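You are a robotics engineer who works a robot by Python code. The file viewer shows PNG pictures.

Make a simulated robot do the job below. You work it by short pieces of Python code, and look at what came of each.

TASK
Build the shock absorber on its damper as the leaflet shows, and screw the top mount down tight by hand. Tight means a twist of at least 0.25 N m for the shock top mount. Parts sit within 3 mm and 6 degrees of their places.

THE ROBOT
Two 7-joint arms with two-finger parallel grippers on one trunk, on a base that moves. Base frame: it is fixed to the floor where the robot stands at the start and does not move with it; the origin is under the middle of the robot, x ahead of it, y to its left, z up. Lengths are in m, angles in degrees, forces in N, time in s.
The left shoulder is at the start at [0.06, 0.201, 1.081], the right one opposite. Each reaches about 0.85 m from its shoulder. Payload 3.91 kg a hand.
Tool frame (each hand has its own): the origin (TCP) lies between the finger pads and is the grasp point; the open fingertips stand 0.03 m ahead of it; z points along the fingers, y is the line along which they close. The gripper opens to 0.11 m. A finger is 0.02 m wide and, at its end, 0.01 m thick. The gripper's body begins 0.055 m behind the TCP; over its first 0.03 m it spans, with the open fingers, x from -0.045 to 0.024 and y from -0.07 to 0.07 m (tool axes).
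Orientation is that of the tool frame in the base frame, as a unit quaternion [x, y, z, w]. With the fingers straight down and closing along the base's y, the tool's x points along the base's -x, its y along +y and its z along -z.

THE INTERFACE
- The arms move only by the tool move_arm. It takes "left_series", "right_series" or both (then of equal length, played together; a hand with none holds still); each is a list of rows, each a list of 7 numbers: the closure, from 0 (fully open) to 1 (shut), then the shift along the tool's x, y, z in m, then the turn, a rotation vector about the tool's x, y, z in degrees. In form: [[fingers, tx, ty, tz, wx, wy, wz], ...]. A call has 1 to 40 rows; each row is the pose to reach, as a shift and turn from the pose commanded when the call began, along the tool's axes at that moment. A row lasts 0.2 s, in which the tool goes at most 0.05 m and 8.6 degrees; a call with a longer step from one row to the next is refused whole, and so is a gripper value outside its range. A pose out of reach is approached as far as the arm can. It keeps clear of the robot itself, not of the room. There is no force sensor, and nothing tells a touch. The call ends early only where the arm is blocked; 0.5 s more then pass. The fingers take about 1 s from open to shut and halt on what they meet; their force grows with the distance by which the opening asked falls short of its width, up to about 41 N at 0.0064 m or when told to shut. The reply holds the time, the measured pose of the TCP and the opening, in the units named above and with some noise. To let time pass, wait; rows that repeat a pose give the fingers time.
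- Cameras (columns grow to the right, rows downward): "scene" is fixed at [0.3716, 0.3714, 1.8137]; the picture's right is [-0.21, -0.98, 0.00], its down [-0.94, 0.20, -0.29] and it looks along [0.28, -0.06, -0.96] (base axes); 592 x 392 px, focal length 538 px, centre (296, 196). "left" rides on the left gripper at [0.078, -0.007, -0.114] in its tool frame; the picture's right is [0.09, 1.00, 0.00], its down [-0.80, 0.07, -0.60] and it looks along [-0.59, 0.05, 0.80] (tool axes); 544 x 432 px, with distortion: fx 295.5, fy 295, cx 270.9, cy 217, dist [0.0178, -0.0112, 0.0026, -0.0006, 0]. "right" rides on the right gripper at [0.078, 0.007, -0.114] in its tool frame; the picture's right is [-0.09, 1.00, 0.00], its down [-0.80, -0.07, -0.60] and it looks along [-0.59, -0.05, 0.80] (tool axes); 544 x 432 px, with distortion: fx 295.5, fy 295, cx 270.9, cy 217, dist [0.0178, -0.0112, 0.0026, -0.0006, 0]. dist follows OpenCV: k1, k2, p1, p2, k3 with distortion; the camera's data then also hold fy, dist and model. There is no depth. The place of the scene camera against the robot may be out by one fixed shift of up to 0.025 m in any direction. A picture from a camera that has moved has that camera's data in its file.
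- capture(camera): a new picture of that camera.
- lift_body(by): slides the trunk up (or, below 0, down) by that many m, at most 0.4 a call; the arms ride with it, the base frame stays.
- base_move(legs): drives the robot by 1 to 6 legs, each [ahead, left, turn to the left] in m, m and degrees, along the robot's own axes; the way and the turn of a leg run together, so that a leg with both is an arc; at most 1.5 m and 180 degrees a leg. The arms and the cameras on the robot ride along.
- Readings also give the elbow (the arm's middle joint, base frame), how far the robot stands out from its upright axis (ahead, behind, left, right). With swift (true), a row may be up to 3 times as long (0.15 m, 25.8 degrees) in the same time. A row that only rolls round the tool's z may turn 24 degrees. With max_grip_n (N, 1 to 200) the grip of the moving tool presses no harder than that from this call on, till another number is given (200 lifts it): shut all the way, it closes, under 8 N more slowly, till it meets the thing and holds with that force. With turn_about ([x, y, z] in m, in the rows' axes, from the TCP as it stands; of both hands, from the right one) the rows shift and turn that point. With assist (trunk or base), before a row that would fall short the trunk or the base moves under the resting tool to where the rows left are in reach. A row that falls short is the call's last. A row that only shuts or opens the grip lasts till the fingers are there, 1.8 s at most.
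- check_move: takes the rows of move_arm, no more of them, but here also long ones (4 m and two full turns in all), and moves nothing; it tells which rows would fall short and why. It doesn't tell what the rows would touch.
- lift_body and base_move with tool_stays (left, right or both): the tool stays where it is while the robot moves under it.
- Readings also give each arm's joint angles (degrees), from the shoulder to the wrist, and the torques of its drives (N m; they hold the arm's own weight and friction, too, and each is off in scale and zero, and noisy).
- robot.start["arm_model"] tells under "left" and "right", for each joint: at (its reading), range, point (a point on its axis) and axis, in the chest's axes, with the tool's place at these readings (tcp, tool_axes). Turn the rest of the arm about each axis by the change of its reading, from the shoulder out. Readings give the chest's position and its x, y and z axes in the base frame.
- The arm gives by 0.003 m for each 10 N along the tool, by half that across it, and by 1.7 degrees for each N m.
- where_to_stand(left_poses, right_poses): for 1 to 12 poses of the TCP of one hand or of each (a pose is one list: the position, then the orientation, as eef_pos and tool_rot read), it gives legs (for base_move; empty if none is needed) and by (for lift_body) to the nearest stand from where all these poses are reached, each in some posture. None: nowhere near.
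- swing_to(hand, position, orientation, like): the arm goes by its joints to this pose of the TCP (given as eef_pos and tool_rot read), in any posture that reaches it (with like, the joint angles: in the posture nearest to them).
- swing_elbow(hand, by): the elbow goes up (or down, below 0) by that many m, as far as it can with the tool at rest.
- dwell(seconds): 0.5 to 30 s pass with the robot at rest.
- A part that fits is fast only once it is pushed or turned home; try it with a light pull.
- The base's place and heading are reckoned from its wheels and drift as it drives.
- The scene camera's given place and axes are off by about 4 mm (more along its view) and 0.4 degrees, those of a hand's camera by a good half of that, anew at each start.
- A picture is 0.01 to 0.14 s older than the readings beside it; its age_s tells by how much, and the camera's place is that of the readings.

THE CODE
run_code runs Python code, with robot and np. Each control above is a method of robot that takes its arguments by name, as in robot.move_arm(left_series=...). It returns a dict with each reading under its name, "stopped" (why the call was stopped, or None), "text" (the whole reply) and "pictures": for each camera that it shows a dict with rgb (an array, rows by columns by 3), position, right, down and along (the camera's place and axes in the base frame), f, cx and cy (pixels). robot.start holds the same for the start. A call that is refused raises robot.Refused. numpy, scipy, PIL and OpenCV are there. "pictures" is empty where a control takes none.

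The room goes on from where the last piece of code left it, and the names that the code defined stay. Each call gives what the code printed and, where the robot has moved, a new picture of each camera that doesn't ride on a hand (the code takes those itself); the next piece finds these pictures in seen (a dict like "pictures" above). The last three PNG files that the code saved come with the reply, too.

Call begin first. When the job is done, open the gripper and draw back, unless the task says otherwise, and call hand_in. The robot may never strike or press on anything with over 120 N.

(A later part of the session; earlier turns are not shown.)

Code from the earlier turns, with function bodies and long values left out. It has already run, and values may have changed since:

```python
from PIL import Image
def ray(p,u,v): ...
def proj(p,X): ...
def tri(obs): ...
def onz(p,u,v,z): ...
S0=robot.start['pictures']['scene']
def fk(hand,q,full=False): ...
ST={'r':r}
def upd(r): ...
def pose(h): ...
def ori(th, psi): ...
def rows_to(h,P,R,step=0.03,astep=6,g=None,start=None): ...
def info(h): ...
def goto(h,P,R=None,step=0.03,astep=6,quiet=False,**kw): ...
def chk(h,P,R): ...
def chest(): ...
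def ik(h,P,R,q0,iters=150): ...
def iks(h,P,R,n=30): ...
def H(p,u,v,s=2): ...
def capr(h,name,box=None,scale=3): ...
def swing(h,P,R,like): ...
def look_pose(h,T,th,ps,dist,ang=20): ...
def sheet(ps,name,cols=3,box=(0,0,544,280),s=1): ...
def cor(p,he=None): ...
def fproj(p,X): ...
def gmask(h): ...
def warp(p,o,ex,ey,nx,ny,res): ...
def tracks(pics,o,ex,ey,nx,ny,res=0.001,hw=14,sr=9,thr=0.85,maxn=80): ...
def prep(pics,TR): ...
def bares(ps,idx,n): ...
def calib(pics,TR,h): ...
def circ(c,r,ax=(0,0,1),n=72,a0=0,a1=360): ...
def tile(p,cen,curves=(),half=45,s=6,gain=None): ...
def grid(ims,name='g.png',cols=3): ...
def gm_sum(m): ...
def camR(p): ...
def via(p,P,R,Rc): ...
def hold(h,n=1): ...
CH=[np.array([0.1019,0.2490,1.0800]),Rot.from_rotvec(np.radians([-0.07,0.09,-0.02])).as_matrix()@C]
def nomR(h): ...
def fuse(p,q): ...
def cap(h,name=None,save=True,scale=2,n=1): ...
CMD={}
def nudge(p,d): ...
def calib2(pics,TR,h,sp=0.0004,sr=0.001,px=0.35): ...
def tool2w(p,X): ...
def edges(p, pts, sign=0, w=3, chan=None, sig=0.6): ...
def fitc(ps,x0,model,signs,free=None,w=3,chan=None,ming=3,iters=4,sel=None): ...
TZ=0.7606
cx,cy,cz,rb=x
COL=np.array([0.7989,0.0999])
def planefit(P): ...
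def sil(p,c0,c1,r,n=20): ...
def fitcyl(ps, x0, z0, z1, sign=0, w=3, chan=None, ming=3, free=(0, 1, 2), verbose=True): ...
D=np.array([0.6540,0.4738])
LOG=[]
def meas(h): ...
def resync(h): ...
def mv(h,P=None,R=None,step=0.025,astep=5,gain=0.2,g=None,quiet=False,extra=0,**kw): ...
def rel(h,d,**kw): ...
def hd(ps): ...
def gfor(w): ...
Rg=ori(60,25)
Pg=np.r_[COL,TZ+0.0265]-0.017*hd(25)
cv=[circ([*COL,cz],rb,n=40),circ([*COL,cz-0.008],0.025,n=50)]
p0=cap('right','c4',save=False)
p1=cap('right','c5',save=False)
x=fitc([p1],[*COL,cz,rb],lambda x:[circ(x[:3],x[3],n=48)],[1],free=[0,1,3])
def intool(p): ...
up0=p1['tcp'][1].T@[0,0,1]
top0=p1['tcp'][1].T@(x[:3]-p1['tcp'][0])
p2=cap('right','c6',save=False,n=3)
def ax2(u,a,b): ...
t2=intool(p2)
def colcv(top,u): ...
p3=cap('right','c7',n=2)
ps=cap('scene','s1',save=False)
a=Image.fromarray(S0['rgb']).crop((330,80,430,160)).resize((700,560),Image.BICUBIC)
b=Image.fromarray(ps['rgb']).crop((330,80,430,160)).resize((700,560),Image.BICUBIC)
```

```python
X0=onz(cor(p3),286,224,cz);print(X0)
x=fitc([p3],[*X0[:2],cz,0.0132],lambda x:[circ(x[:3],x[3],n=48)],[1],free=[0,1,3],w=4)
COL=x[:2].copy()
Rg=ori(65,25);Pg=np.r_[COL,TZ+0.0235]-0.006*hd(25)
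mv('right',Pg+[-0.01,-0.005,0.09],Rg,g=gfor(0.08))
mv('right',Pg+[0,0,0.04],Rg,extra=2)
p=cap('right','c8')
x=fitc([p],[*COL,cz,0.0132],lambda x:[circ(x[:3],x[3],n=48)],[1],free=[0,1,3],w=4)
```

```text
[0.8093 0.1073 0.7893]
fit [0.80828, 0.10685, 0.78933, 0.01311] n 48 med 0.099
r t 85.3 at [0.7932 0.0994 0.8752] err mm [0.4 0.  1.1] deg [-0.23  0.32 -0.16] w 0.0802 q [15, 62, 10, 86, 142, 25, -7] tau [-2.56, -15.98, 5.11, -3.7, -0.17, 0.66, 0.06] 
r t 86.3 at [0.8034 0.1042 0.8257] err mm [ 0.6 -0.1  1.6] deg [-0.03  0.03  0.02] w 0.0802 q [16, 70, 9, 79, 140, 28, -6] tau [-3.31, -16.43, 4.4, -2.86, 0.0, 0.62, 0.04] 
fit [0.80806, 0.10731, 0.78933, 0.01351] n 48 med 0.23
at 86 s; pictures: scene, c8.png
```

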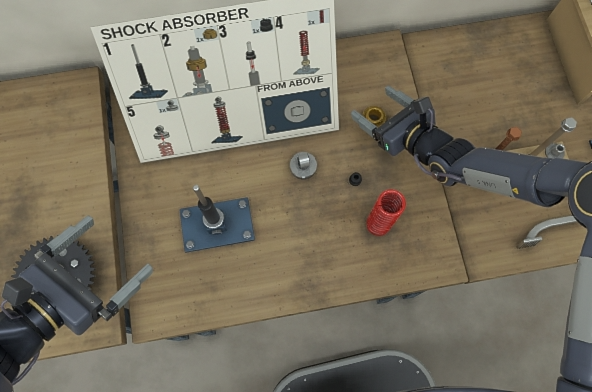

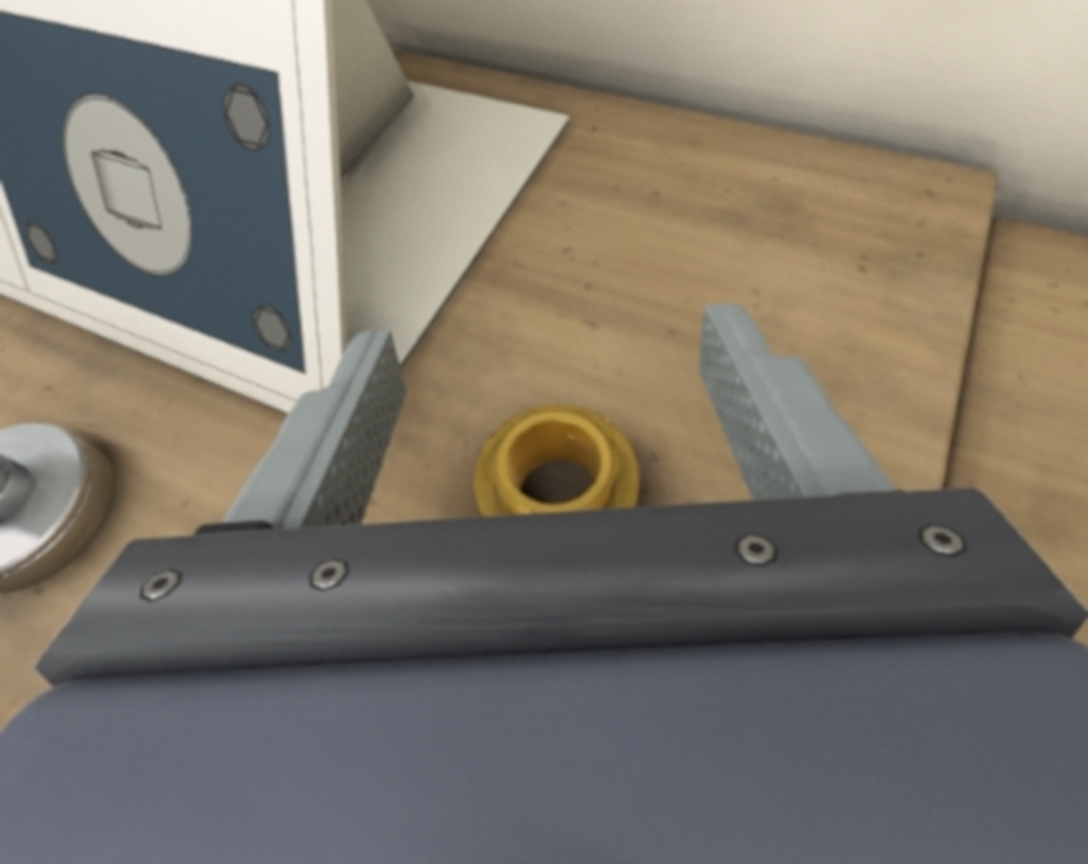

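```python
COL=np.array([0.8082,0.1071]);Pg=np.r_[COL,TZ+0.0235]-0.006*hd(25)
mv('right',Pg+[0,0,0.012],Rg,extra=1,gain=0.4,step=0.012)
mv('right',Pg+[0,0,0.004],Rg,extra=1,gain=0.3,step=0.005)
mv('right',Pg,Rg,extra=2,gain=0.0,step=0.003)
mv('right',g=gfor(0.056),extra=2,gain=0)
r=mv('right',g=1.0,extra=5,gain=0,max_grip_n=25)
seq=[cap('right',save=False)]
def colfit(p,top,u):
    return fitc([intool(p)],[*top,0.0133],lambda x:[circ(x[:3],x[3],u,n=48)],[1],free=[0,1,2],w=4)[:3]
up0=seq[0]['tcp'][1].T@[0,0,1];top0=seq[0]['tcp'][1].T@(np.r_[COL,cz]-seq[0]['tcp'][0]);print(up0,top0)
top=colfit(seq[0],top0,up0)
rel('right',[0,0,0.004],step=0.002,gain=0,extra=1);seq.append(cap('right',save=False));top=colfit(seq[-1],top,up0)
for i in range(2):
    r=upd(robot.dwell(seconds=2));print(r['right_gripper_width'],r['right_joint torques']);seq.append(cap('right',save=False));top=colfit(seq[-1],top,up0)
grid([tile(intool(t),top0-0.01*up0,colcv(top0,up0),half=(80,65),s=4) for t in seq],cols=2)
```

```text
r t 87.3 at [0.8032 0.1059 0.7963] err mm [0.5 1.3 0.2] deg [-0.04  0.09  0.01] w 0.0802 q [16, 74, 8, 76, 139, 29, -6] tau [-3.39, -16.64, 4.4, -2.71, 0.0, 0.73, -0.02] 
r t 88.1 at [0.803  0.1045 0.7888] err mm [ 0.3 -0.   0.7] deg [-0.    0.1   0.02] w 0.0802 q [16, 75, 8, 75, 138, 30, -6] tau [-2.95, -16.12, 4.03, -2.92, 0.0, 0.75, -0.01] 
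r t 89.0 at [0.8028 0.1035 0.7839] err mm [ 0.1 -1.  -0.2] deg [-0.06  0.1   0.02] w 0.0802 q [17, 76, 8, 75, 138, 30, -6] tau [-2.83, -16.49, 4.34, -2.64, -0.1, 0.7, 0.0] 
r t 91.5 at [0.8039 0.1027 0.7837] err mm [ 1.2 -1.9 -0.4] deg [ 0.09  0.06 -0.09] w 0.0565 q [17, 76, 8, 75, 137, 30, -6] tau [-3.07, -16.3, 4.58, -2.66, -0.04, 0.69, 0.02] 
r t 93.7 at [0.8034 0.1035 0.7836] err mm [ 0.6 -1.  -0.5] deg [ 0.01  0.16 -0.03] w 0.0482 q [17, 76, 8, 75, 137, 30, -6] tau [-2.76, -16.89, 4.57, -2.47, -0.23, 0.74, 0.05] 
[ 0.9053 -0.0014 -0.4248] [ 0.0077 -0.0012  0.0029]
fit [0.00748, 0.00016, 0.00302, 0.0133] n 48 med 0.184
r t 94.7 at [0.8034 0.1045 0.7879] err mm [ 0.6 -0.1 -0.2] deg [ 0.06  0.15 -0.08] w 0.0482 q [16, 75, 8, 75, 138, 29, -6] tau [-3.56, -16.78, 4.4, -2.71, 0.0, 0.84, -0.01] 
fit [0.00745, 0.00018, 0.00309, 0.0133] n 48 med 0.179
0.0482 [-3.19, -16.76, 4.84, -2.76, -0.11, 0.82, 0.06]
fit [0.00744, 0.00017, 0.00309, 0.0133] n 48 med 0.189
0.0482 [-2.99, -16.78, 4.84, -3.08, -0.11, 0.78, 0.05]
fit [0.0075, 0.00017, 0.00298, 0.0133] n 48 med 0.198
at 99 s; pictures: scene, g.png
```

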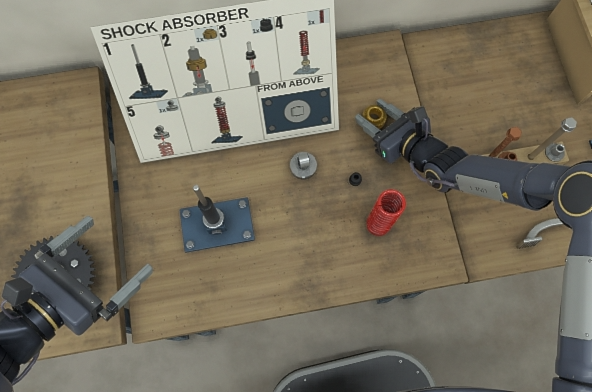

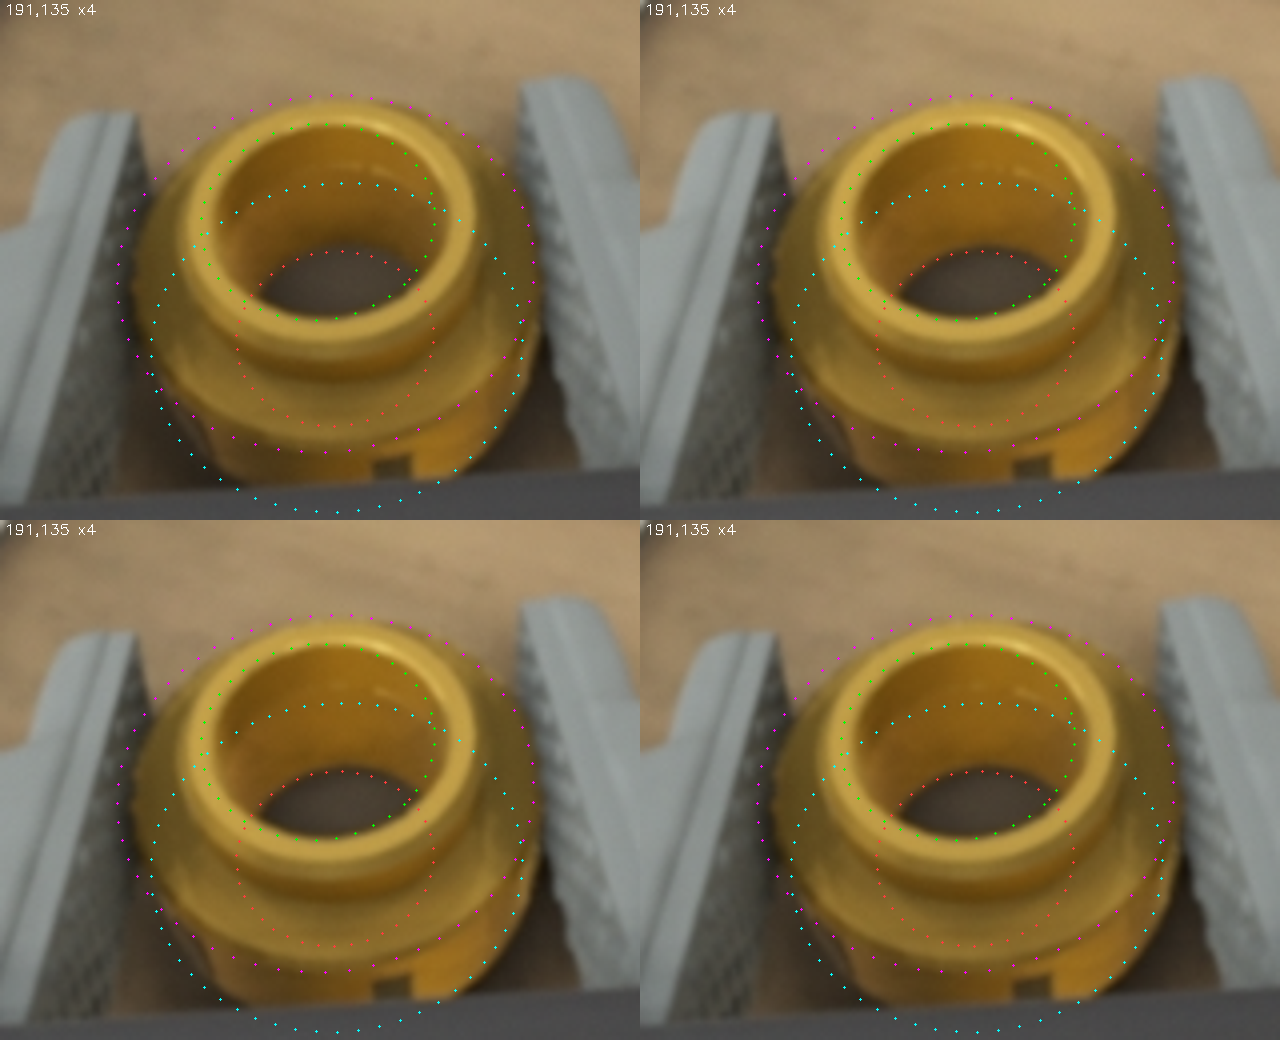

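```python
def held(w0,tol=0.001):
    w=ST['r']['right_gripper_width'];return abs(w-w0)<tol
for d,st in [([0,0,0.012],0.012),([0,0,-0.012],0.012),([-0.015,0,0.0],0.015),([0.01,0,0.008],0.015)]:
    rel('right',d,step=st,gain=0.1);top=colfit(cap('right',save=False),top,up0)
    if not held(0.0482):break
if held(0.0482):
    for d in ([0,0,0.02],[0,0,0.03],[-0.01,0,0.05]):
        rel('right',d,step=0.008,gain=0.1);top=colfit(cap('right',save=False),top,up0)
        if not held(0.0482):break
p=cap('right','c9')
```

```text
r t 99.6 at [0.8027 0.1034 0.7989] err mm [-0.1 -1.1 -1.2] deg [ 0.03  0.19 -0.01] w 0.0482 q [16, 74, 8, 77, 138, 29, -6] tau [-3.38, -16.76, 4.84, -2.98, -0.02, 0.85, 0.01] 
fit [0.00739, 0.00017, 0.00319, 0.0133] n 48 med 0.116
r t 100.2 at [0.8021 0.1032 0.7875] err mm [-0.6 -1.3 -0.5] deg [ 0.07  0.19 -0.03] w 0.0482 q [16, 75, 8, 75, 138, 30, -6] tau [-3.06, -16.88, 4.54, -3.07, -0.08, 0.85, -0.02] 
fit [0.0075, 0.00018, 0.00303, 0.0133] n 48 med 0.202
r t 101.0 at [0.7877 0.1046 0.7876] err mm [ 0.1  0.3 -0.3] deg [-0.02  0.18  0.01] w 0.0482 q [16, 74, 7, 79, 140, 32, -8] tau [-3.12, -16.14, 4.71, -3.18, -0.25, 0.81, 0.04] 
fit [0.00734, 0.00019, 0.00333, 0.0133] n 48 med 0.099
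r t 101.6 at [0.7985 0.1037 0.7968] err mm [ 0.8 -0.6  0.9] deg [-0.02  0.15  0.02] w 0.0482 q [16, 74, 8, 77, 139, 30, -6] tau [-3.27, -16.82, 4.64, -2.9, -0.01, 0.84, -0.04] 
fit [0.00743, 0.00017, 0.00312, 0.0133] n 48 med 0.151
r t 102.8 at [0.7976 0.1041 0.8172] err mm [-0.2 -0.2  1.2] deg [ 0.05  0.1  -0.03] w 0.0482 q [15, 70, 8, 80, 140, 29, -6] tau [-3.0, -16.59, 4.6, -2.83, -0.14, 0.85, 0.05] 
fit [0.00759, 0.00021, 0.00273, 0.0133] n 48 med 0.115
r t 104.1 at [0.7969 0.1037 0.8454] err mm [-0.9 -0.6 -0.7] deg [0.07 0.07 0.  ] w 0.0482 q [14, 66, 8, 82, 141, 28, -6] tau [-2.75, -16.06, 4.85, -3.89, -0.22, 0.86, 0.01] 
fit [0.00777, 0.00024, 0.00234, 0.0133] n 48 med 0.12
r t 105.9 at [0.7871 0.1035 0.8966] err mm [-0.5 -0.7  0.6] deg [-0.03  0.12  0.01] w 0.0482 q [13, 58, 9, 88, 143, 25, -7] tau [-2.71, -15.3, 5.36, -4.01, -0.22, 0.76, 0.05] 
fit [0.00763, 0.00024, 0.00256, 0.0133] n 48 med 0.105
at 106 s; pictures: scene, c9.png
```

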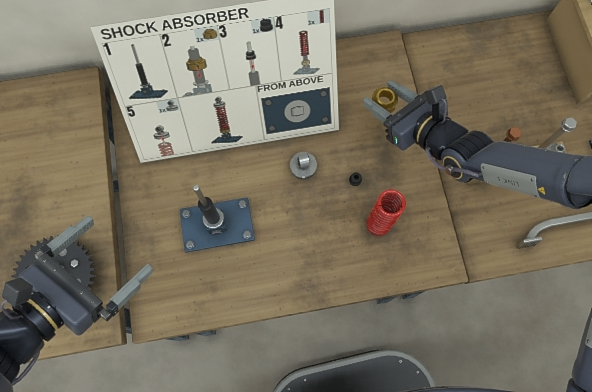

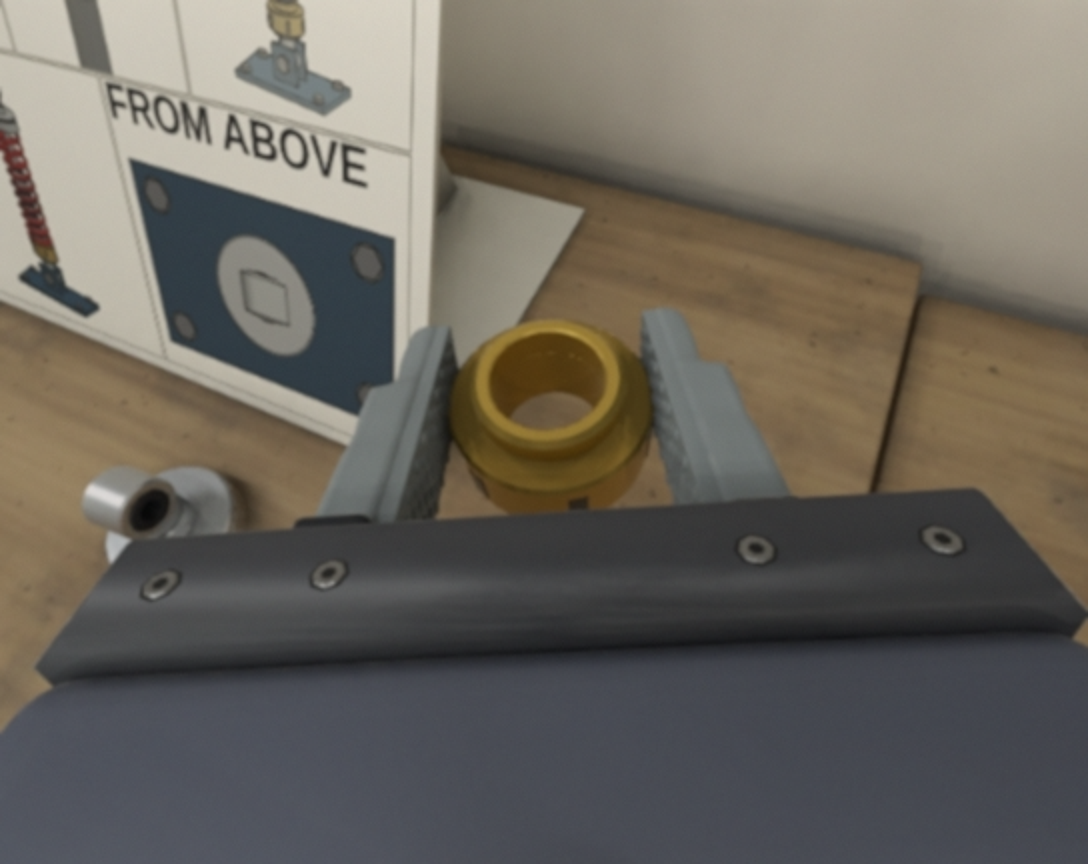

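```python
top=np.array([0.0075,0.0002,0.0029]);ut=np.array([0.9053,0.0,-0.4248]);ut/=np.linalg.norm(ut)
pt=cor(intool(p));o,d=ray(pt,288.3,251)
ts=np.linspace(0.1,0.16,600);Q=o+ts[:,None]*d-top;rad=np.linalg.norm(Q-np.outer(Q@ut,ut),axis=1);k=np.argmax(rad<0.0245);v=p['tcp'][1]@Q[k];print('slot az',np.degrees(np.arctan2(v[1],v[0]))%360,v[2])
def place(target,th,ps,pt):  # tool pose that puts tool-frame point pt on target
    R=ori(th,ps);return np.array(target)-R@pt,R
mv('right',[0.76,0.12,1.05],ori(65,30),step=0.012,astep=2.5)
if held(0.0482):
    P,R=place([*D,1.075],65,74,top)
    print(chk('right',P,R))
    mv('right',[0.71,0.28,1.07],ori(65,52),step=0.012,astep=2)
    if held(0.0482): mv('right',P,R,step=0.012,astep=2,extra=1)
p=cap('right','d1');top_=colfit(p,top,ut)
cap('left','d1l')
```

```text
slot az 216.75483729243956 -0.016423151346587412
r t 109.2 at [0.7588 0.1186 1.0495] err mm [-1.2 -1.4 -0.5] deg [ 0.18 -0.09  0.  ] w 0.0482 q [18, 39, 25, 95, 131, 8, 5] tau [-2.61, -13.54, 6.18, -5.13, -0.1, 0.76, 0.05] 
every row is in reach
r t 112.7 at [0.7089 0.2803 1.0693] err mm [-1.1  0.3 -0.7] deg [ 0.04 -0.25 -0.13] w 0.0482 q [17, 50, 47, 94, 125, -5, -3] tau [-2.54, -13.23, 7.95, -4.38, -0.13, 0.74, -0.01] 
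r t 117.1 at [0.6516 0.4688 1.0684] err mm [-0.6  0.5 -1. ] deg [-0.29 -0.16 -0.14] w 0.0482 q [2, 71, 60, 78, 124, -21, -17] tau [-2.85, -15.66, 8.93, -1.97, 0.12, 0.8, -0.01] 
fit [0.00863, 0.00023, 0.00127, 0.0133] n 48 med 0.217
at 117 s; pictures: scene, d1.png, d1l.png
```

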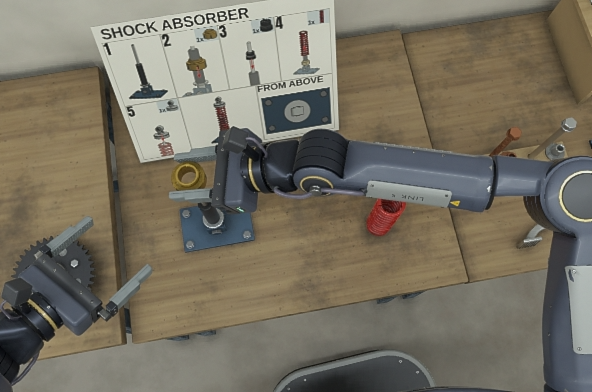

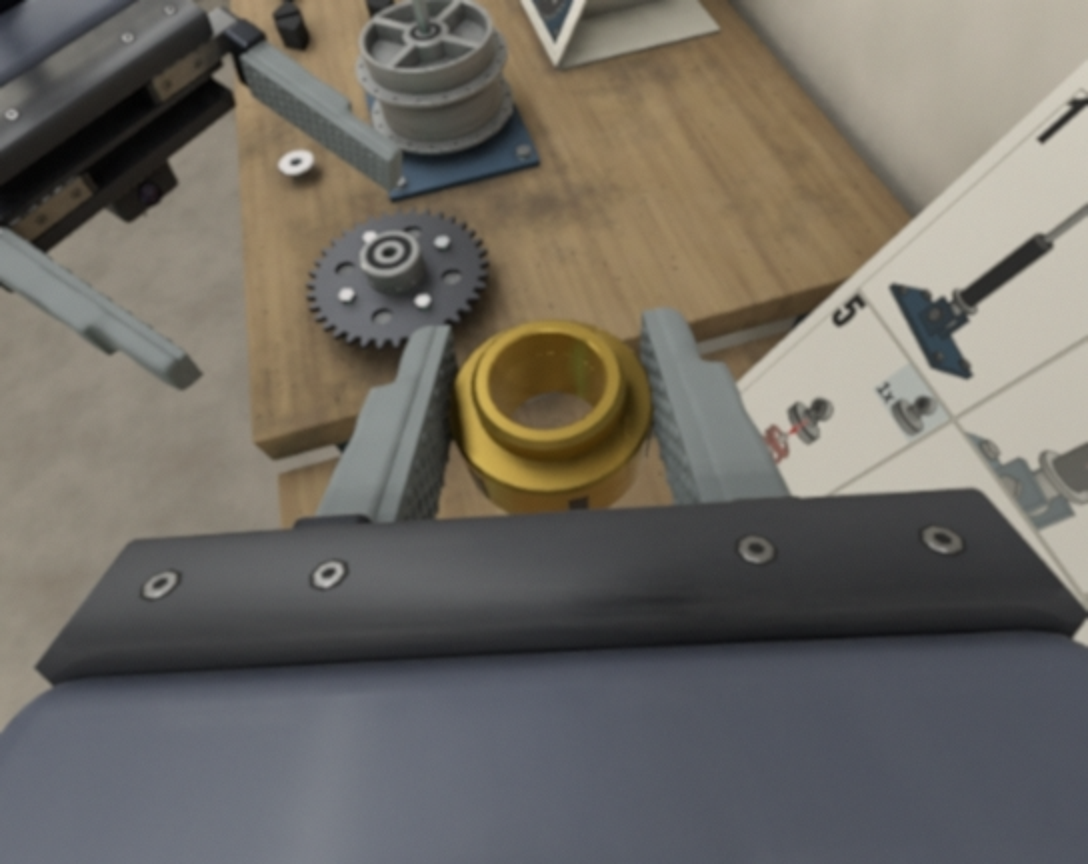

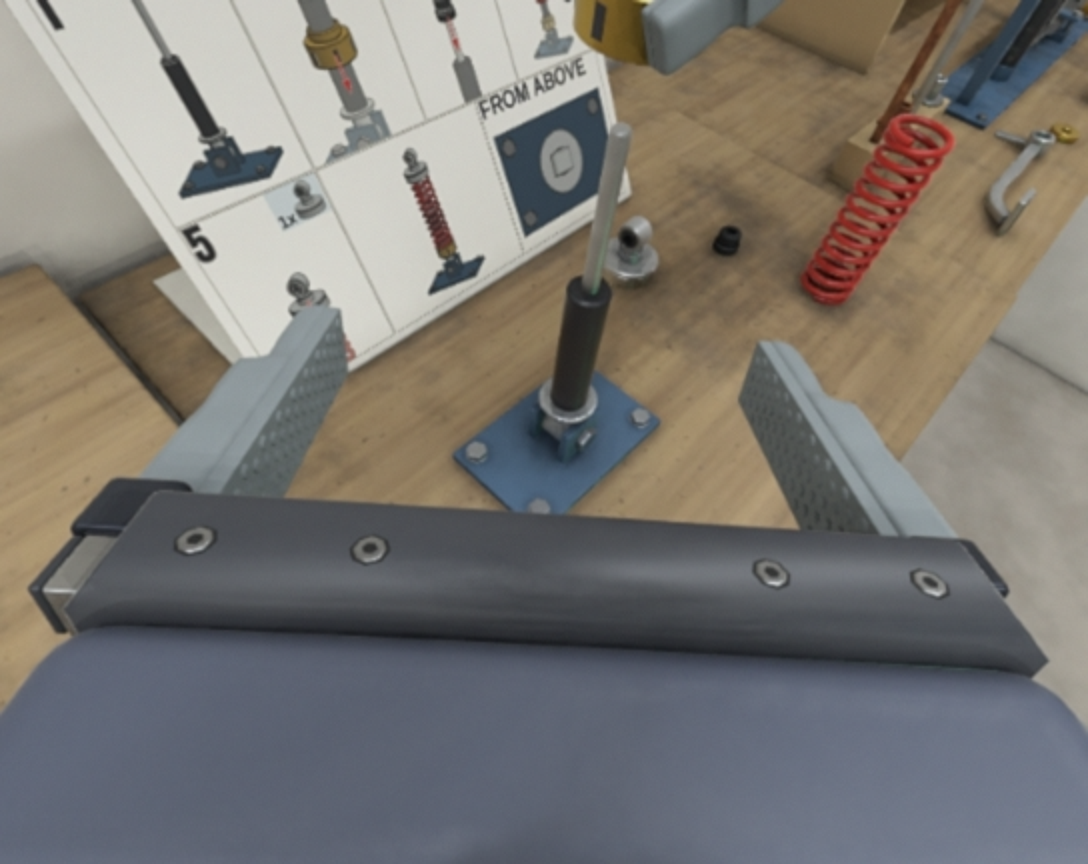

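```python
mv('left',[0.535,0.575,0.945],ori(68,-40))
P,R=place([*D,1.05],65,76,top);mv('right',P,R,step=0.01,astep=2,gain=0.3)
P,R=place([*D,1.012],65,76,top);mv('right',P,R,step=0.008,gain=0.3)
pa=cap('right','d2',save=False)
P,R=place([*D,0.98],65,76,top);mv('right',P,R,step=0.008,gain=0.3)
pb=cap('right','d3',save=False)
P,R=place([*D,0.952],65,76,top);mv('right',P,R,step=0.008,gain=0.3,extra=1)
pc=cap('right','d4',save=False);pl=cap('left','d4l',save=False)
def dcv(): return [circ([*D,1.0068],0.0048,n=20),circ([*D,0.9165],0.0125,n=30)]
def wcol(p): 
    P,R=p['tcp'];return colcv(P+R@top,R@ut)
for p in(pa,pb,pc):
    fitc([p],[*D,1.0068,0.0048],lambda x:[circ(x[:3],x[3],n=30)],[0],free=[0,1,3],w=3)
grid([tile(p,[270,160],dcv()+wcol(p),half=(70,100),s=4) for p in(pa,pb,pc)],cols=3)
grid([tile(pl,[*D,0.94],dcv()+wcol(pc),half=(110,80),s=6)],'g2.png',cols=1)
```

```text
l t 119.2 at [0.5354 0.5741 0.9414] err mm [ 0.4 -0.9 -3.6] deg [-0.11  0.2  -0.15] w 0.1097 q [54, 32, 9, 116, 76, 52, 22] tau [-3.73, -13.92, 3.43, -1.08, 0.39, 0.94, 0.14] 
r t 120.2 at [0.6506 0.4676 1.0439] err mm [-1.8 -0.6 -0.5] deg [-0.03 -0.06 -0.06] w 0.0482 q [4, 75, 62, 78, 124, -22, -22] tau [-2.8, -15.0, 9.27, -1.75, 0.33, 0.66, -0.03] 
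r t 121.6 at [0.6525 0.4685 1.0048] err mm [ 0.1  0.3 -1.7] deg [-0.02 -0.02 -0.06] w 0.0482 q [5, 79, 60, 78, 122, -19, -23] tau [-2.93, -15.57, 8.9, -1.18, 0.09, 0.7, 0.04] 
r t 122.7 at [0.6514 0.4676 0.9737] err mm [-1.  -0.6 -0.7] deg [ 0.03  0.02 -0.02] w 0.0482 q [6, 82, 59, 78, 120, -17, -25] tau [-3.21, -15.46, 8.96, -0.77, 0.07, 0.76, 0.05] 
r t 124.0 at [0.6518 0.4685 0.946 ] err mm [-0.6  0.3 -0.4] deg [-0.01 -0.02 -0.04] w 0.0482 q [7, 85, 58, 77, 118, -16, -26] tau [-3.4, -15.14, 8.89, -0.38, 0.19, 0.69, 0.06] 
fit [0.65489, 0.47405, 1.0068, 0.004] n 30 med 0.195
fit [0.65449, 0.47242, 1.0068, 0.00479] n 29 med 0.143
fit [0.65406, 0.47392, 1.0068, 0.005] n 25 med 0.237
at 124 s; pictures: scene, g.png, g2.png
```

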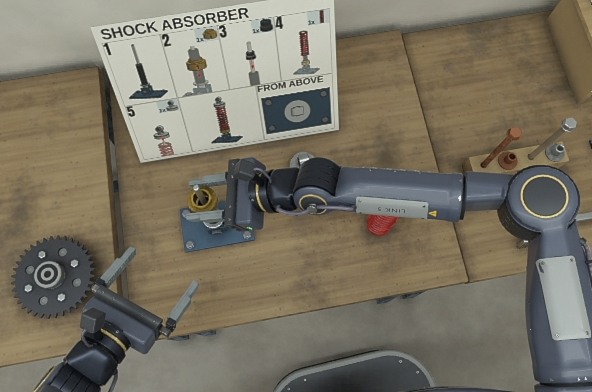

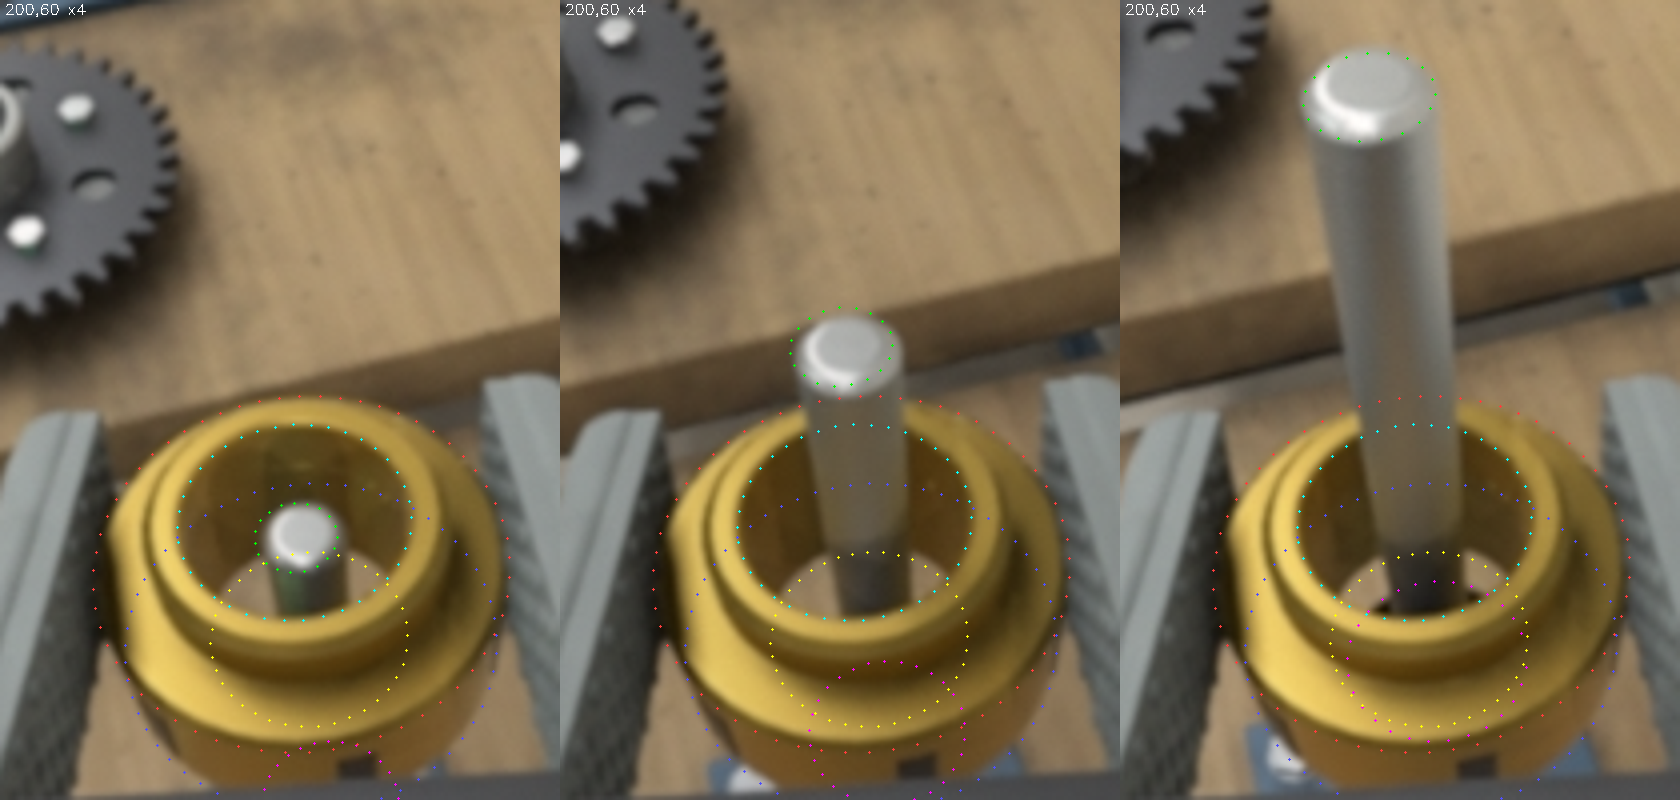

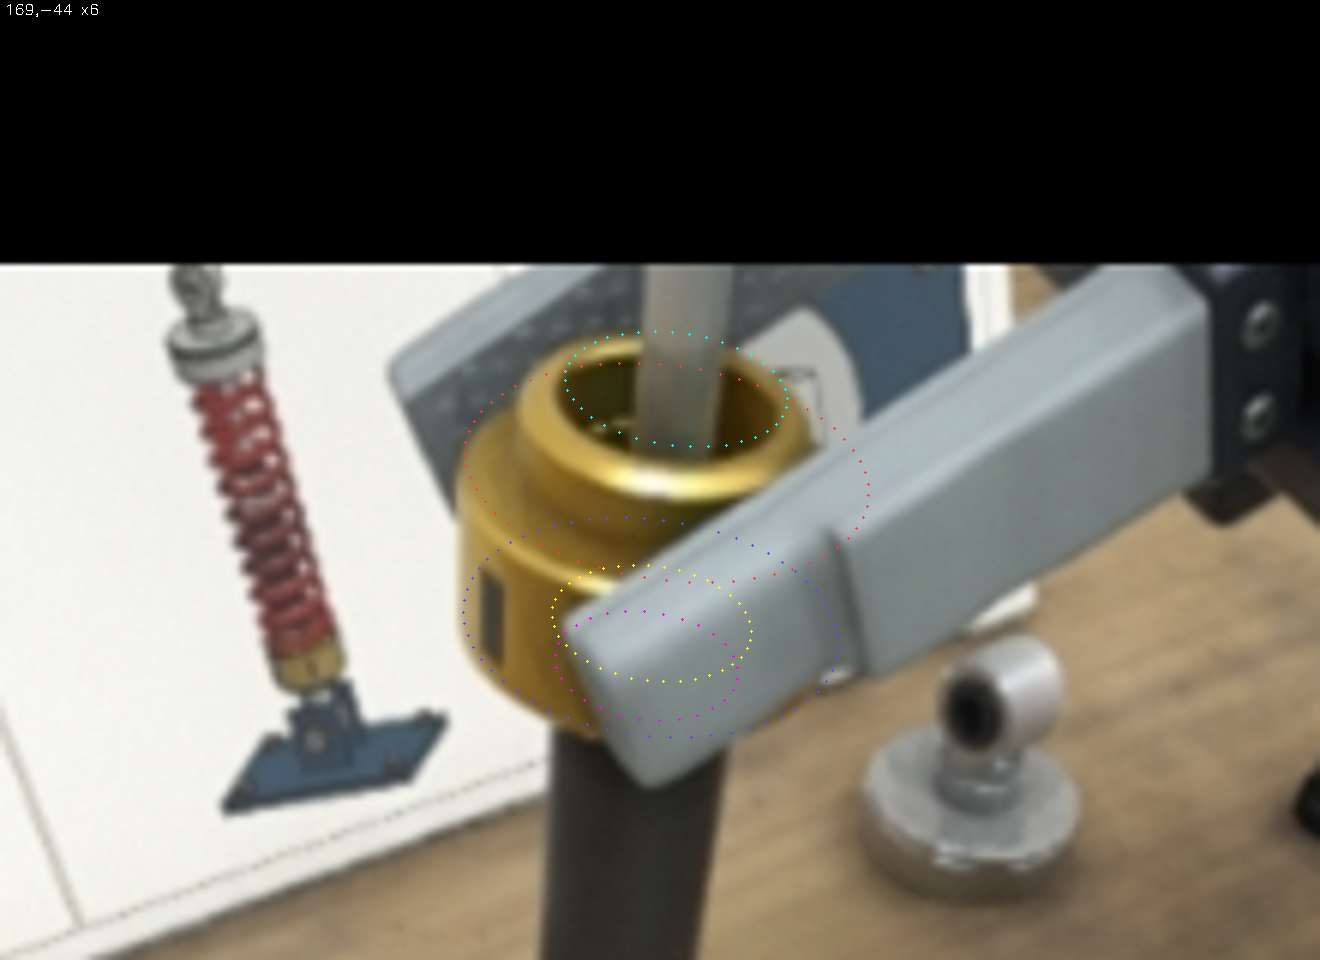

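```python
def collar_off():
    pc=cap('right',save=False,n=2);pl=cap('left',save=False,n=2)
    P,R=pc['tcp'];T=P+R@top
    xr=fitcyl([pc,pl],[*D,0.005],T[2]+0.004,T[2]+0.02,free=(0,1,2),ming=2)
    xc=fitc([pc,pl],[*T,0.0133],lambda x:[circ(x[:3],x[3],R@ut,n=48)],[1],w=3,free=[0,1,2,3])
    print('collar-rod mm',((xc[:2]-xr[:2])*1000).round(2),'model',((T[:2]-D)*1000).round(2),'tilt',np.degrees((R@ut)[:2]).round(2))
    grid([tile(p,T,sil(cor(p),[*xr[:2],T[2]],[*xr[:2],T[2]+0.03],xr[2])+[circ(xc[:3],xc[3],n=40)],half=(55,55),s=7) for p in(pc,pl)],cols=2)
    return xc[:2]-xr[:2]
mv('left',[0.535,0.575,0.965],ori(72,-40))
off=collar_off()
```

```text
l t 124.7 at [0.5358 0.5733 0.9621] err mm [ 0.8 -1.7 -2.9] deg [-0.12 -0.09 -0.24] w 0.1097 q [56, 30, 10, 117, 76, 56, 22] tau [-2.88, -14.12, 3.47, -0.91, 0.44, 1.1, 0.04] 
cyl [0.65426, 0.47319, 0.00495, 0.0, 0.0] 109 0.107
fit [0.65342, 0.47496, 0.9511, 0.01356] n 84 med 0.308
collar-rod mm [-0.85  1.77] model [-0.71  0.33] tilt [-0.05 -0.13]
at 125 s; pictures: scene, g.png
```

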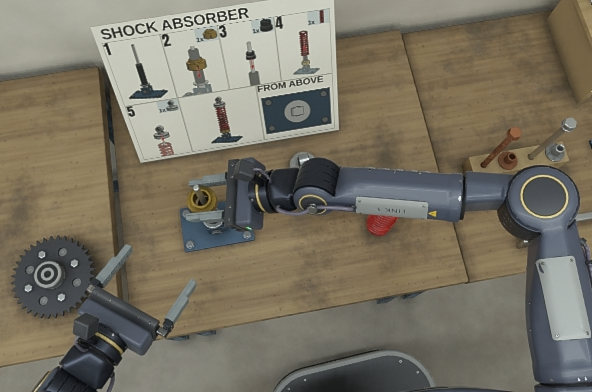

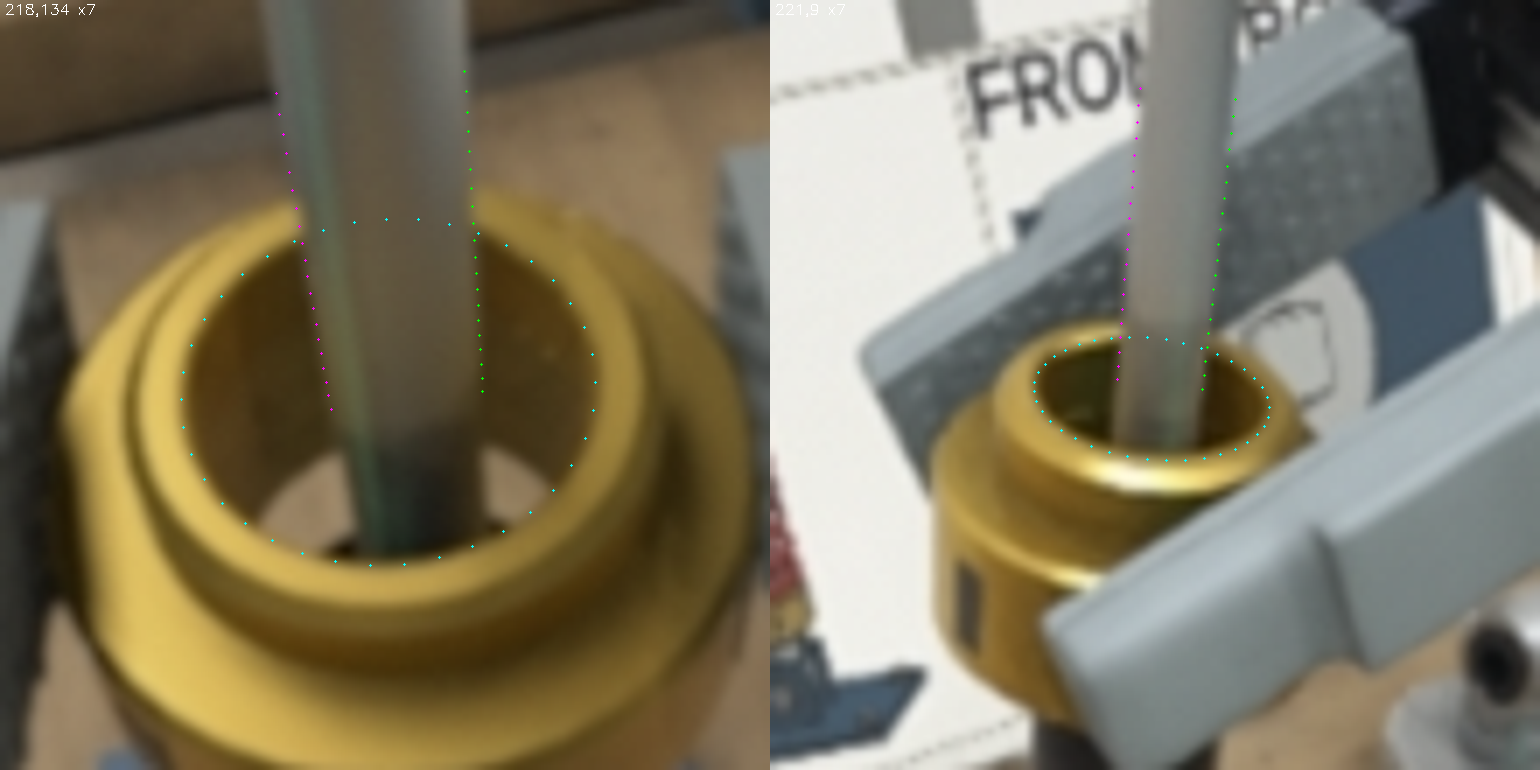

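```python
rel('right',[0.0008,-0.0016,-0.002],gain=0,extra=2)
off=collar_off()
```

```text
r t 125.4 at [0.6526 0.4666 0.9445] err mm [-0.4 -0.1  0.2] deg [-0.08  0.02  0.06] w 0.0482 q [7, 85, 58, 77, 120, -15, -28] tau [-2.83, -15.02, 9.41, -0.6, 0.14, 0.69, -0.06] 
cyl [0.65431, 0.47255, 0.00497, 0.0, 0.0] 107 0.114
fit [0.65443, 0.47333, 0.94897, 0.01367] n 84 med 0.269
collar-rod mm [0.12 0.78] model [ 0.22 -1.58] tilt [-0.02 -0.05]
at 125 s; pictures: scene, g.png
```

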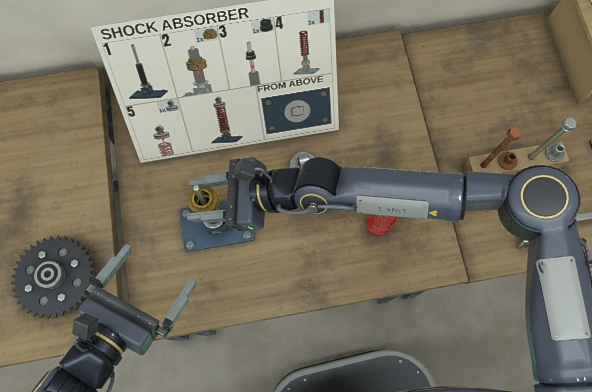

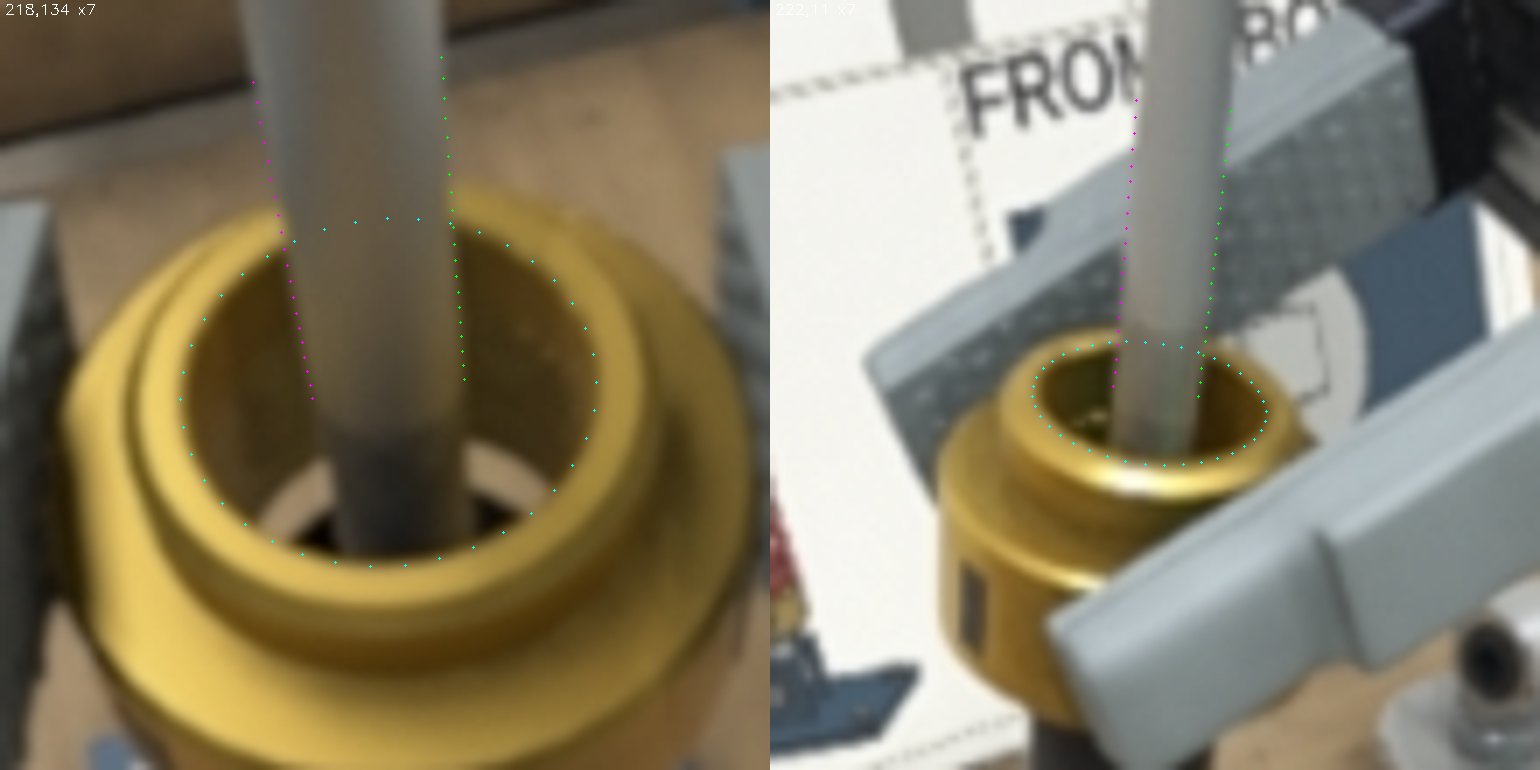

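```python
print(ST['r']['right_elbow'],ST['r']['chest position'])
rel('right',[0,0,0.012],gain=0,step=0.006)
r=upd(robot.swing_elbow(hand='right',by=0.15));print(r['text'])
m=meas('right');print((m[0]-CMD['right'][0])*1000)
```

```text
[0.4982, 0.004, 1.0916] [0.1003, 0.2496, 1.0791]
r t 126.4 at [0.6531 0.466  0.9568] err mm [ 0.1 -0.8  0.5] deg [-0.06 -0.01  0.03] w 0.0482 q [7, 84, 58, 78, 120, -16, -27] tau [-3.2, -15.01, 9.37, -0.6, 0.2, 0.7, -0.02] 
time_s: 127.6
left_eef_pos: [0.536, 0.5744, 0.9626]
left_tool_rot: [0.759, -0.277, 0.554, 0.202]
left_gripper_width: 0.1097
left_joint angles: [56.8, 30.2, 11.4, 116.8, 75.9, 55.6, 22.5]
left_joint torques: [-3.38, -14.13, 3.31, -0.55, 0.28, 1.1, 0.14]
left_elbow: [0.2479, 0.6824, 1.3065]
right_eef_pos: [0.6539, 0.4662, 0.9565]
right_tool_rot: [0.664, 0.52, 0.424, -0.331]
right_gripper_width: 0.0482
right_joint angles: [1.8, 77.1, 46.6, 77.8, 161.5, -10.0, -58.1]
right_joint torques: [-3.23, -15.98, 8.14, -1.93, 0.23, 0.4, 0.04]
right_elbow: [0.4889, 0.0156, 1.1452]
right hand out of reach, approached as far as the arm can: row 1
trunk travel left (down, up): [-0.525, 0.065]
robot x, y, heading: [0.0977, 0.2503, 0.6]
stands out: [0.6, 0.287, 0.513, 0.31]
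chest position: [0.1023, 0.2495, 1.0796]
chest axes: [[1.0, 0.0087, -0.0021], [-0.0087, 1.0, -0.0013], [0.0021, 0.0013, 1.0]]
[-0.0211 -0.2302  0.3453]
at 128 s; pictures: scene
```

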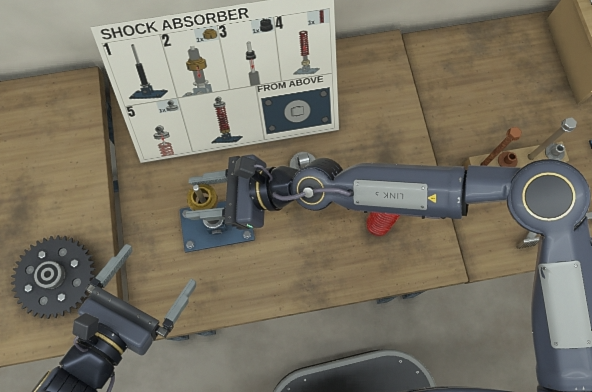

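```python
SPR=np.array([0.583,0.155])
def armpts(h,q):
    P,R,pts,ax=fk(h,q,True);return CH[0]+pts@CH[1].T
def clear(h,q,xy=SPR,ztop=0.92):
    p=armpts(h,q);L=p[3]+(p[5]-p[3])*np.linspace(0,1,30)[:,None]
    dh=np.maximum(np.linalg.norm(L[:,:2]-xy,axis=1)-0.026,0);dz=np.maximum(L[:,2]-ztop,0);return np.hypot(dh,dz).min()
P,R=CMD['right']
for z in (0.957,0.90,0.841):
    print(z)
    S=iks('right',[P[0],P[1],z],R,70)
    S=sorted(S,key=lambda s:s[1][2])
    last=None
    for s in S:
        if s[1][2]>-5 and (last is None or abs(s[1][2]-last[2])>5 or np.sign(s[1][5])!=np.sign(last[5])): print('   ',s[1],s[2],round(clear('right',s[1]),3));last=s[1]
```

```text
0.957
    [-23.  66.   2.  78.  86.  30.  49.] [0.45 0.12 1.25] 0.158
    [-19.  67.  10.  78.  80.  25.  50.] [0.46 0.1  1.24] 0.161
    [ -18.   67.   11.   78. -101.  -25. -130.] [0.46 0.1  1.24] 0.159
    [-15.  67.  17.  78.  73.  21.  52.] [0.46 0.08 1.23] 0.167
    [ -11.   68.   22.   78. -115.  -18. -124.] [0.47 0.07 1.22] 0.161
    [-10.  69.  24.  78.  62.  17.  58.] [0.47 0.06 1.21] 0.159
    [  -7.   70.   30.   78. -130.  -14. -114.] [0.48 0.05 1.2 ] 0.163
    [-6. 71. 31. 78. 47. 13. 69.] [0.48 0.05 1.2 ] 0.157
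    [  -4.   73.   36.   78. -150.  -11.  -99.] [0.48 0.03 1.18] 0.158
    [-3. 73. 37. 78. 29. 11. 82.] [0.49 0.03 1.18] 0.157
    [  -2.   74.   39.   78. -163.  -10.  -88.] [0.49 0.03 1.17] 0.155
    [-2. 74. 40. 78. 16. 10. 93.] [0.49 0.03 1.17] 0.16
    [  1.  77.  46.  78. -15.  10. 119.] [0.49 0.02 1.15] 0.154
    [  2.  77.  46.  78. 163. -10. -59.] [0.49 0.02 1.15] 0.149
    [  3.  79.  50.  78. -33.  11. 134.] [0.49 0.01 1.13] 0.15
    [  4.  79.  51.  78. 145. -11. -44.] [0.49 0.01 1.13] 0.15
    [  5.  81.  54.  78. -47.  13. 145.] [0.5  0.01 1.12] 0.147
    [  6.  82.  56.  78. 127. -14. -31.] [0.5  0.   1.11] 0.145
    [  7.  84.  59.  78. -60.  16. 153.] [0.5 0.  1.1] 0.141
    [  9.  89.  66.  78. 107. -21. -19.] [ 0.5  -0.    1.07] 0.131
    [ 12.  97.  78.  78.  92. -31. -16.] [ 0.49 -0.    1.01] 0.112
    [ 13. 102.  84.  78.  86. -36. -16.] [0.49 0.   0.99] 0.095
    [124. -83. 123.  78. 125.  67.  63.] [0.35 0.3  1.21] 0.16
    [ 124.  -83.  123.   78.  -55.  -67. -117.] [0.35 0.3  1.21] 0.16
    [124. -83. 123.  78. 125.  67.  63.] [0.35 0.3  1.21] 0.16
    [ 124.  -83.  123.   78.  -55.  -67. -117.] [0.35 0.3  1.21] 0.16
0.9
    [ -20.   73.    4.   76.  -89.  -30. -141.] [0.47 0.12 1.21] 0.122
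    [-12.  75.  18.  76.  79.  21.  41.] [0.48 0.08 1.19] 0.121
    [  -8.   76.   25.   76. -110.  -17. -135.] [0.49 0.06 1.17] 0.121
    [-7. 77. 26. 76. 67. 16. 46.] [0.49 0.06 1.17] 0.115
    [-3. 79. 32. 76. 54. 12. 55.] [0.49 0.05 1.15] 0.107
    [-1. 80. 38. 76. 35.  9. 69.] [0.5  0.03 1.13] 0.116
    [  -0.   81.   38.   76. -147.   -9. -109.] [0.5  0.03 1.13] 0.106
    [ 1. 81. 40. 76. 24.  9. 78.] [0.5  0.03 1.13] 0.109
    [   1.   82.   41.   76. -163.   -8.  -96.] [0.5  0.03 1.12] 0.108
    [ 2. 82. 42. 76. 12.  8. 88.] [0.5  0.03 1.12] 0.107
    [  4.  85.  47.  76. 163.  -8. -66.] [0.5  0.02 1.1 ] 0.102
    [  6.  87.  50.  76. -36.   9. 130.] [0.5  0.01 1.09] 0.094
    [  6.  86.  50.  76. 145.  -9. -51.] [0.5  0.01 1.09] 0.099
    [  6.  87.  51.  76. -38.  10. 131.] [0.5  0.01 1.09] 0.098
    [  8.  90.  56.  76. 123. -13. -35.] [0.5  0.01 1.06] 0.092
    [ 11.  94.  62.  76. -72.  17. 154.] [0.49 0.   1.04] 0.08
    [ 11.  96.  65.  76. 104. -19. -24.] [ 0.49 -0.    1.03] 0.08
    [ 13. 100.  72.  76.  95. -25. -22.] [ 0.49 -0.    1.  ] 0.074
    [ 15. 106.  79.  76.  88. -31. -21.] [0.48 0.   0.97] 0.056
0.841
    [ -21.   81.   -1.   72.  -81.  -35. -147.] [0.47 0.15 1.17] 0.092
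    [-9. 83. 19. 72. 81. 21. 33.] [0.49 0.08 1.14] 0.08
    [-5. 84. 25. 72. 73. 18. 36.] [0.5  0.07 1.12] 0.073
    [  -5.   84.   26.   72. -108.  -17. -144.] [0.5  0.07 1.12] 0.077
    [-3. 86. 30. 72. 64. 14. 40.] [0.5  0.06 1.11] 0.072
    [ 2. 89. 38. 72. 40. 10. 57.] [0.5  0.04 1.08] 0.06
    [   3.   90.   40.   72. -151.   -9. -114.] [0.5  0.03 1.08] 0.057
    [ 3. 90. 41. 72. 26.  9. 68.] [0.5  0.03 1.07] 0.061
    [   4.   91.   42.   72. -162.   -8. -105.] [0.5  0.03 1.07] 0.054
    [ 6. 92. 46. 72. -3.  8. 93.] [0.5  0.02 1.06] 0.053
    [  7.  93.  48.  72. 163.  -8. -75.] [0.5  0.02 1.05] 0.051
    [  8.  94.  50.  72. -28.   9. 114.] [0.5  0.02 1.04] 0.048
    [  9.  95.  52.  72. 141. -10. -57.] [0.5  0.01 1.03] 0.045
    [  9.  96.  52.  72. -40.  10. 124.] [0.5  0.01 1.03] 0.041
    [ 11.  99.  58.  72. -60.  13. 139.] [0.49 0.01 1.01] 0.038
    [ 11. 100.  59.  72. 118. -14. -40.] [0.49 0.01 1.  ] 0.037
    [ 14. 104.  66.  72. 104. -19. -33.] [0.48 0.01 0.98] 0.027
    [ 15. 106.  68.  72. -80.  21. 148.] [0.48 0.01 0.97] 0.02
    [ 16. 110.  74.  72.  93. -25. -30.] [0.47 0.01 0.94] 0.018
at 128 s; pictures: none, as the robot has not moved
```

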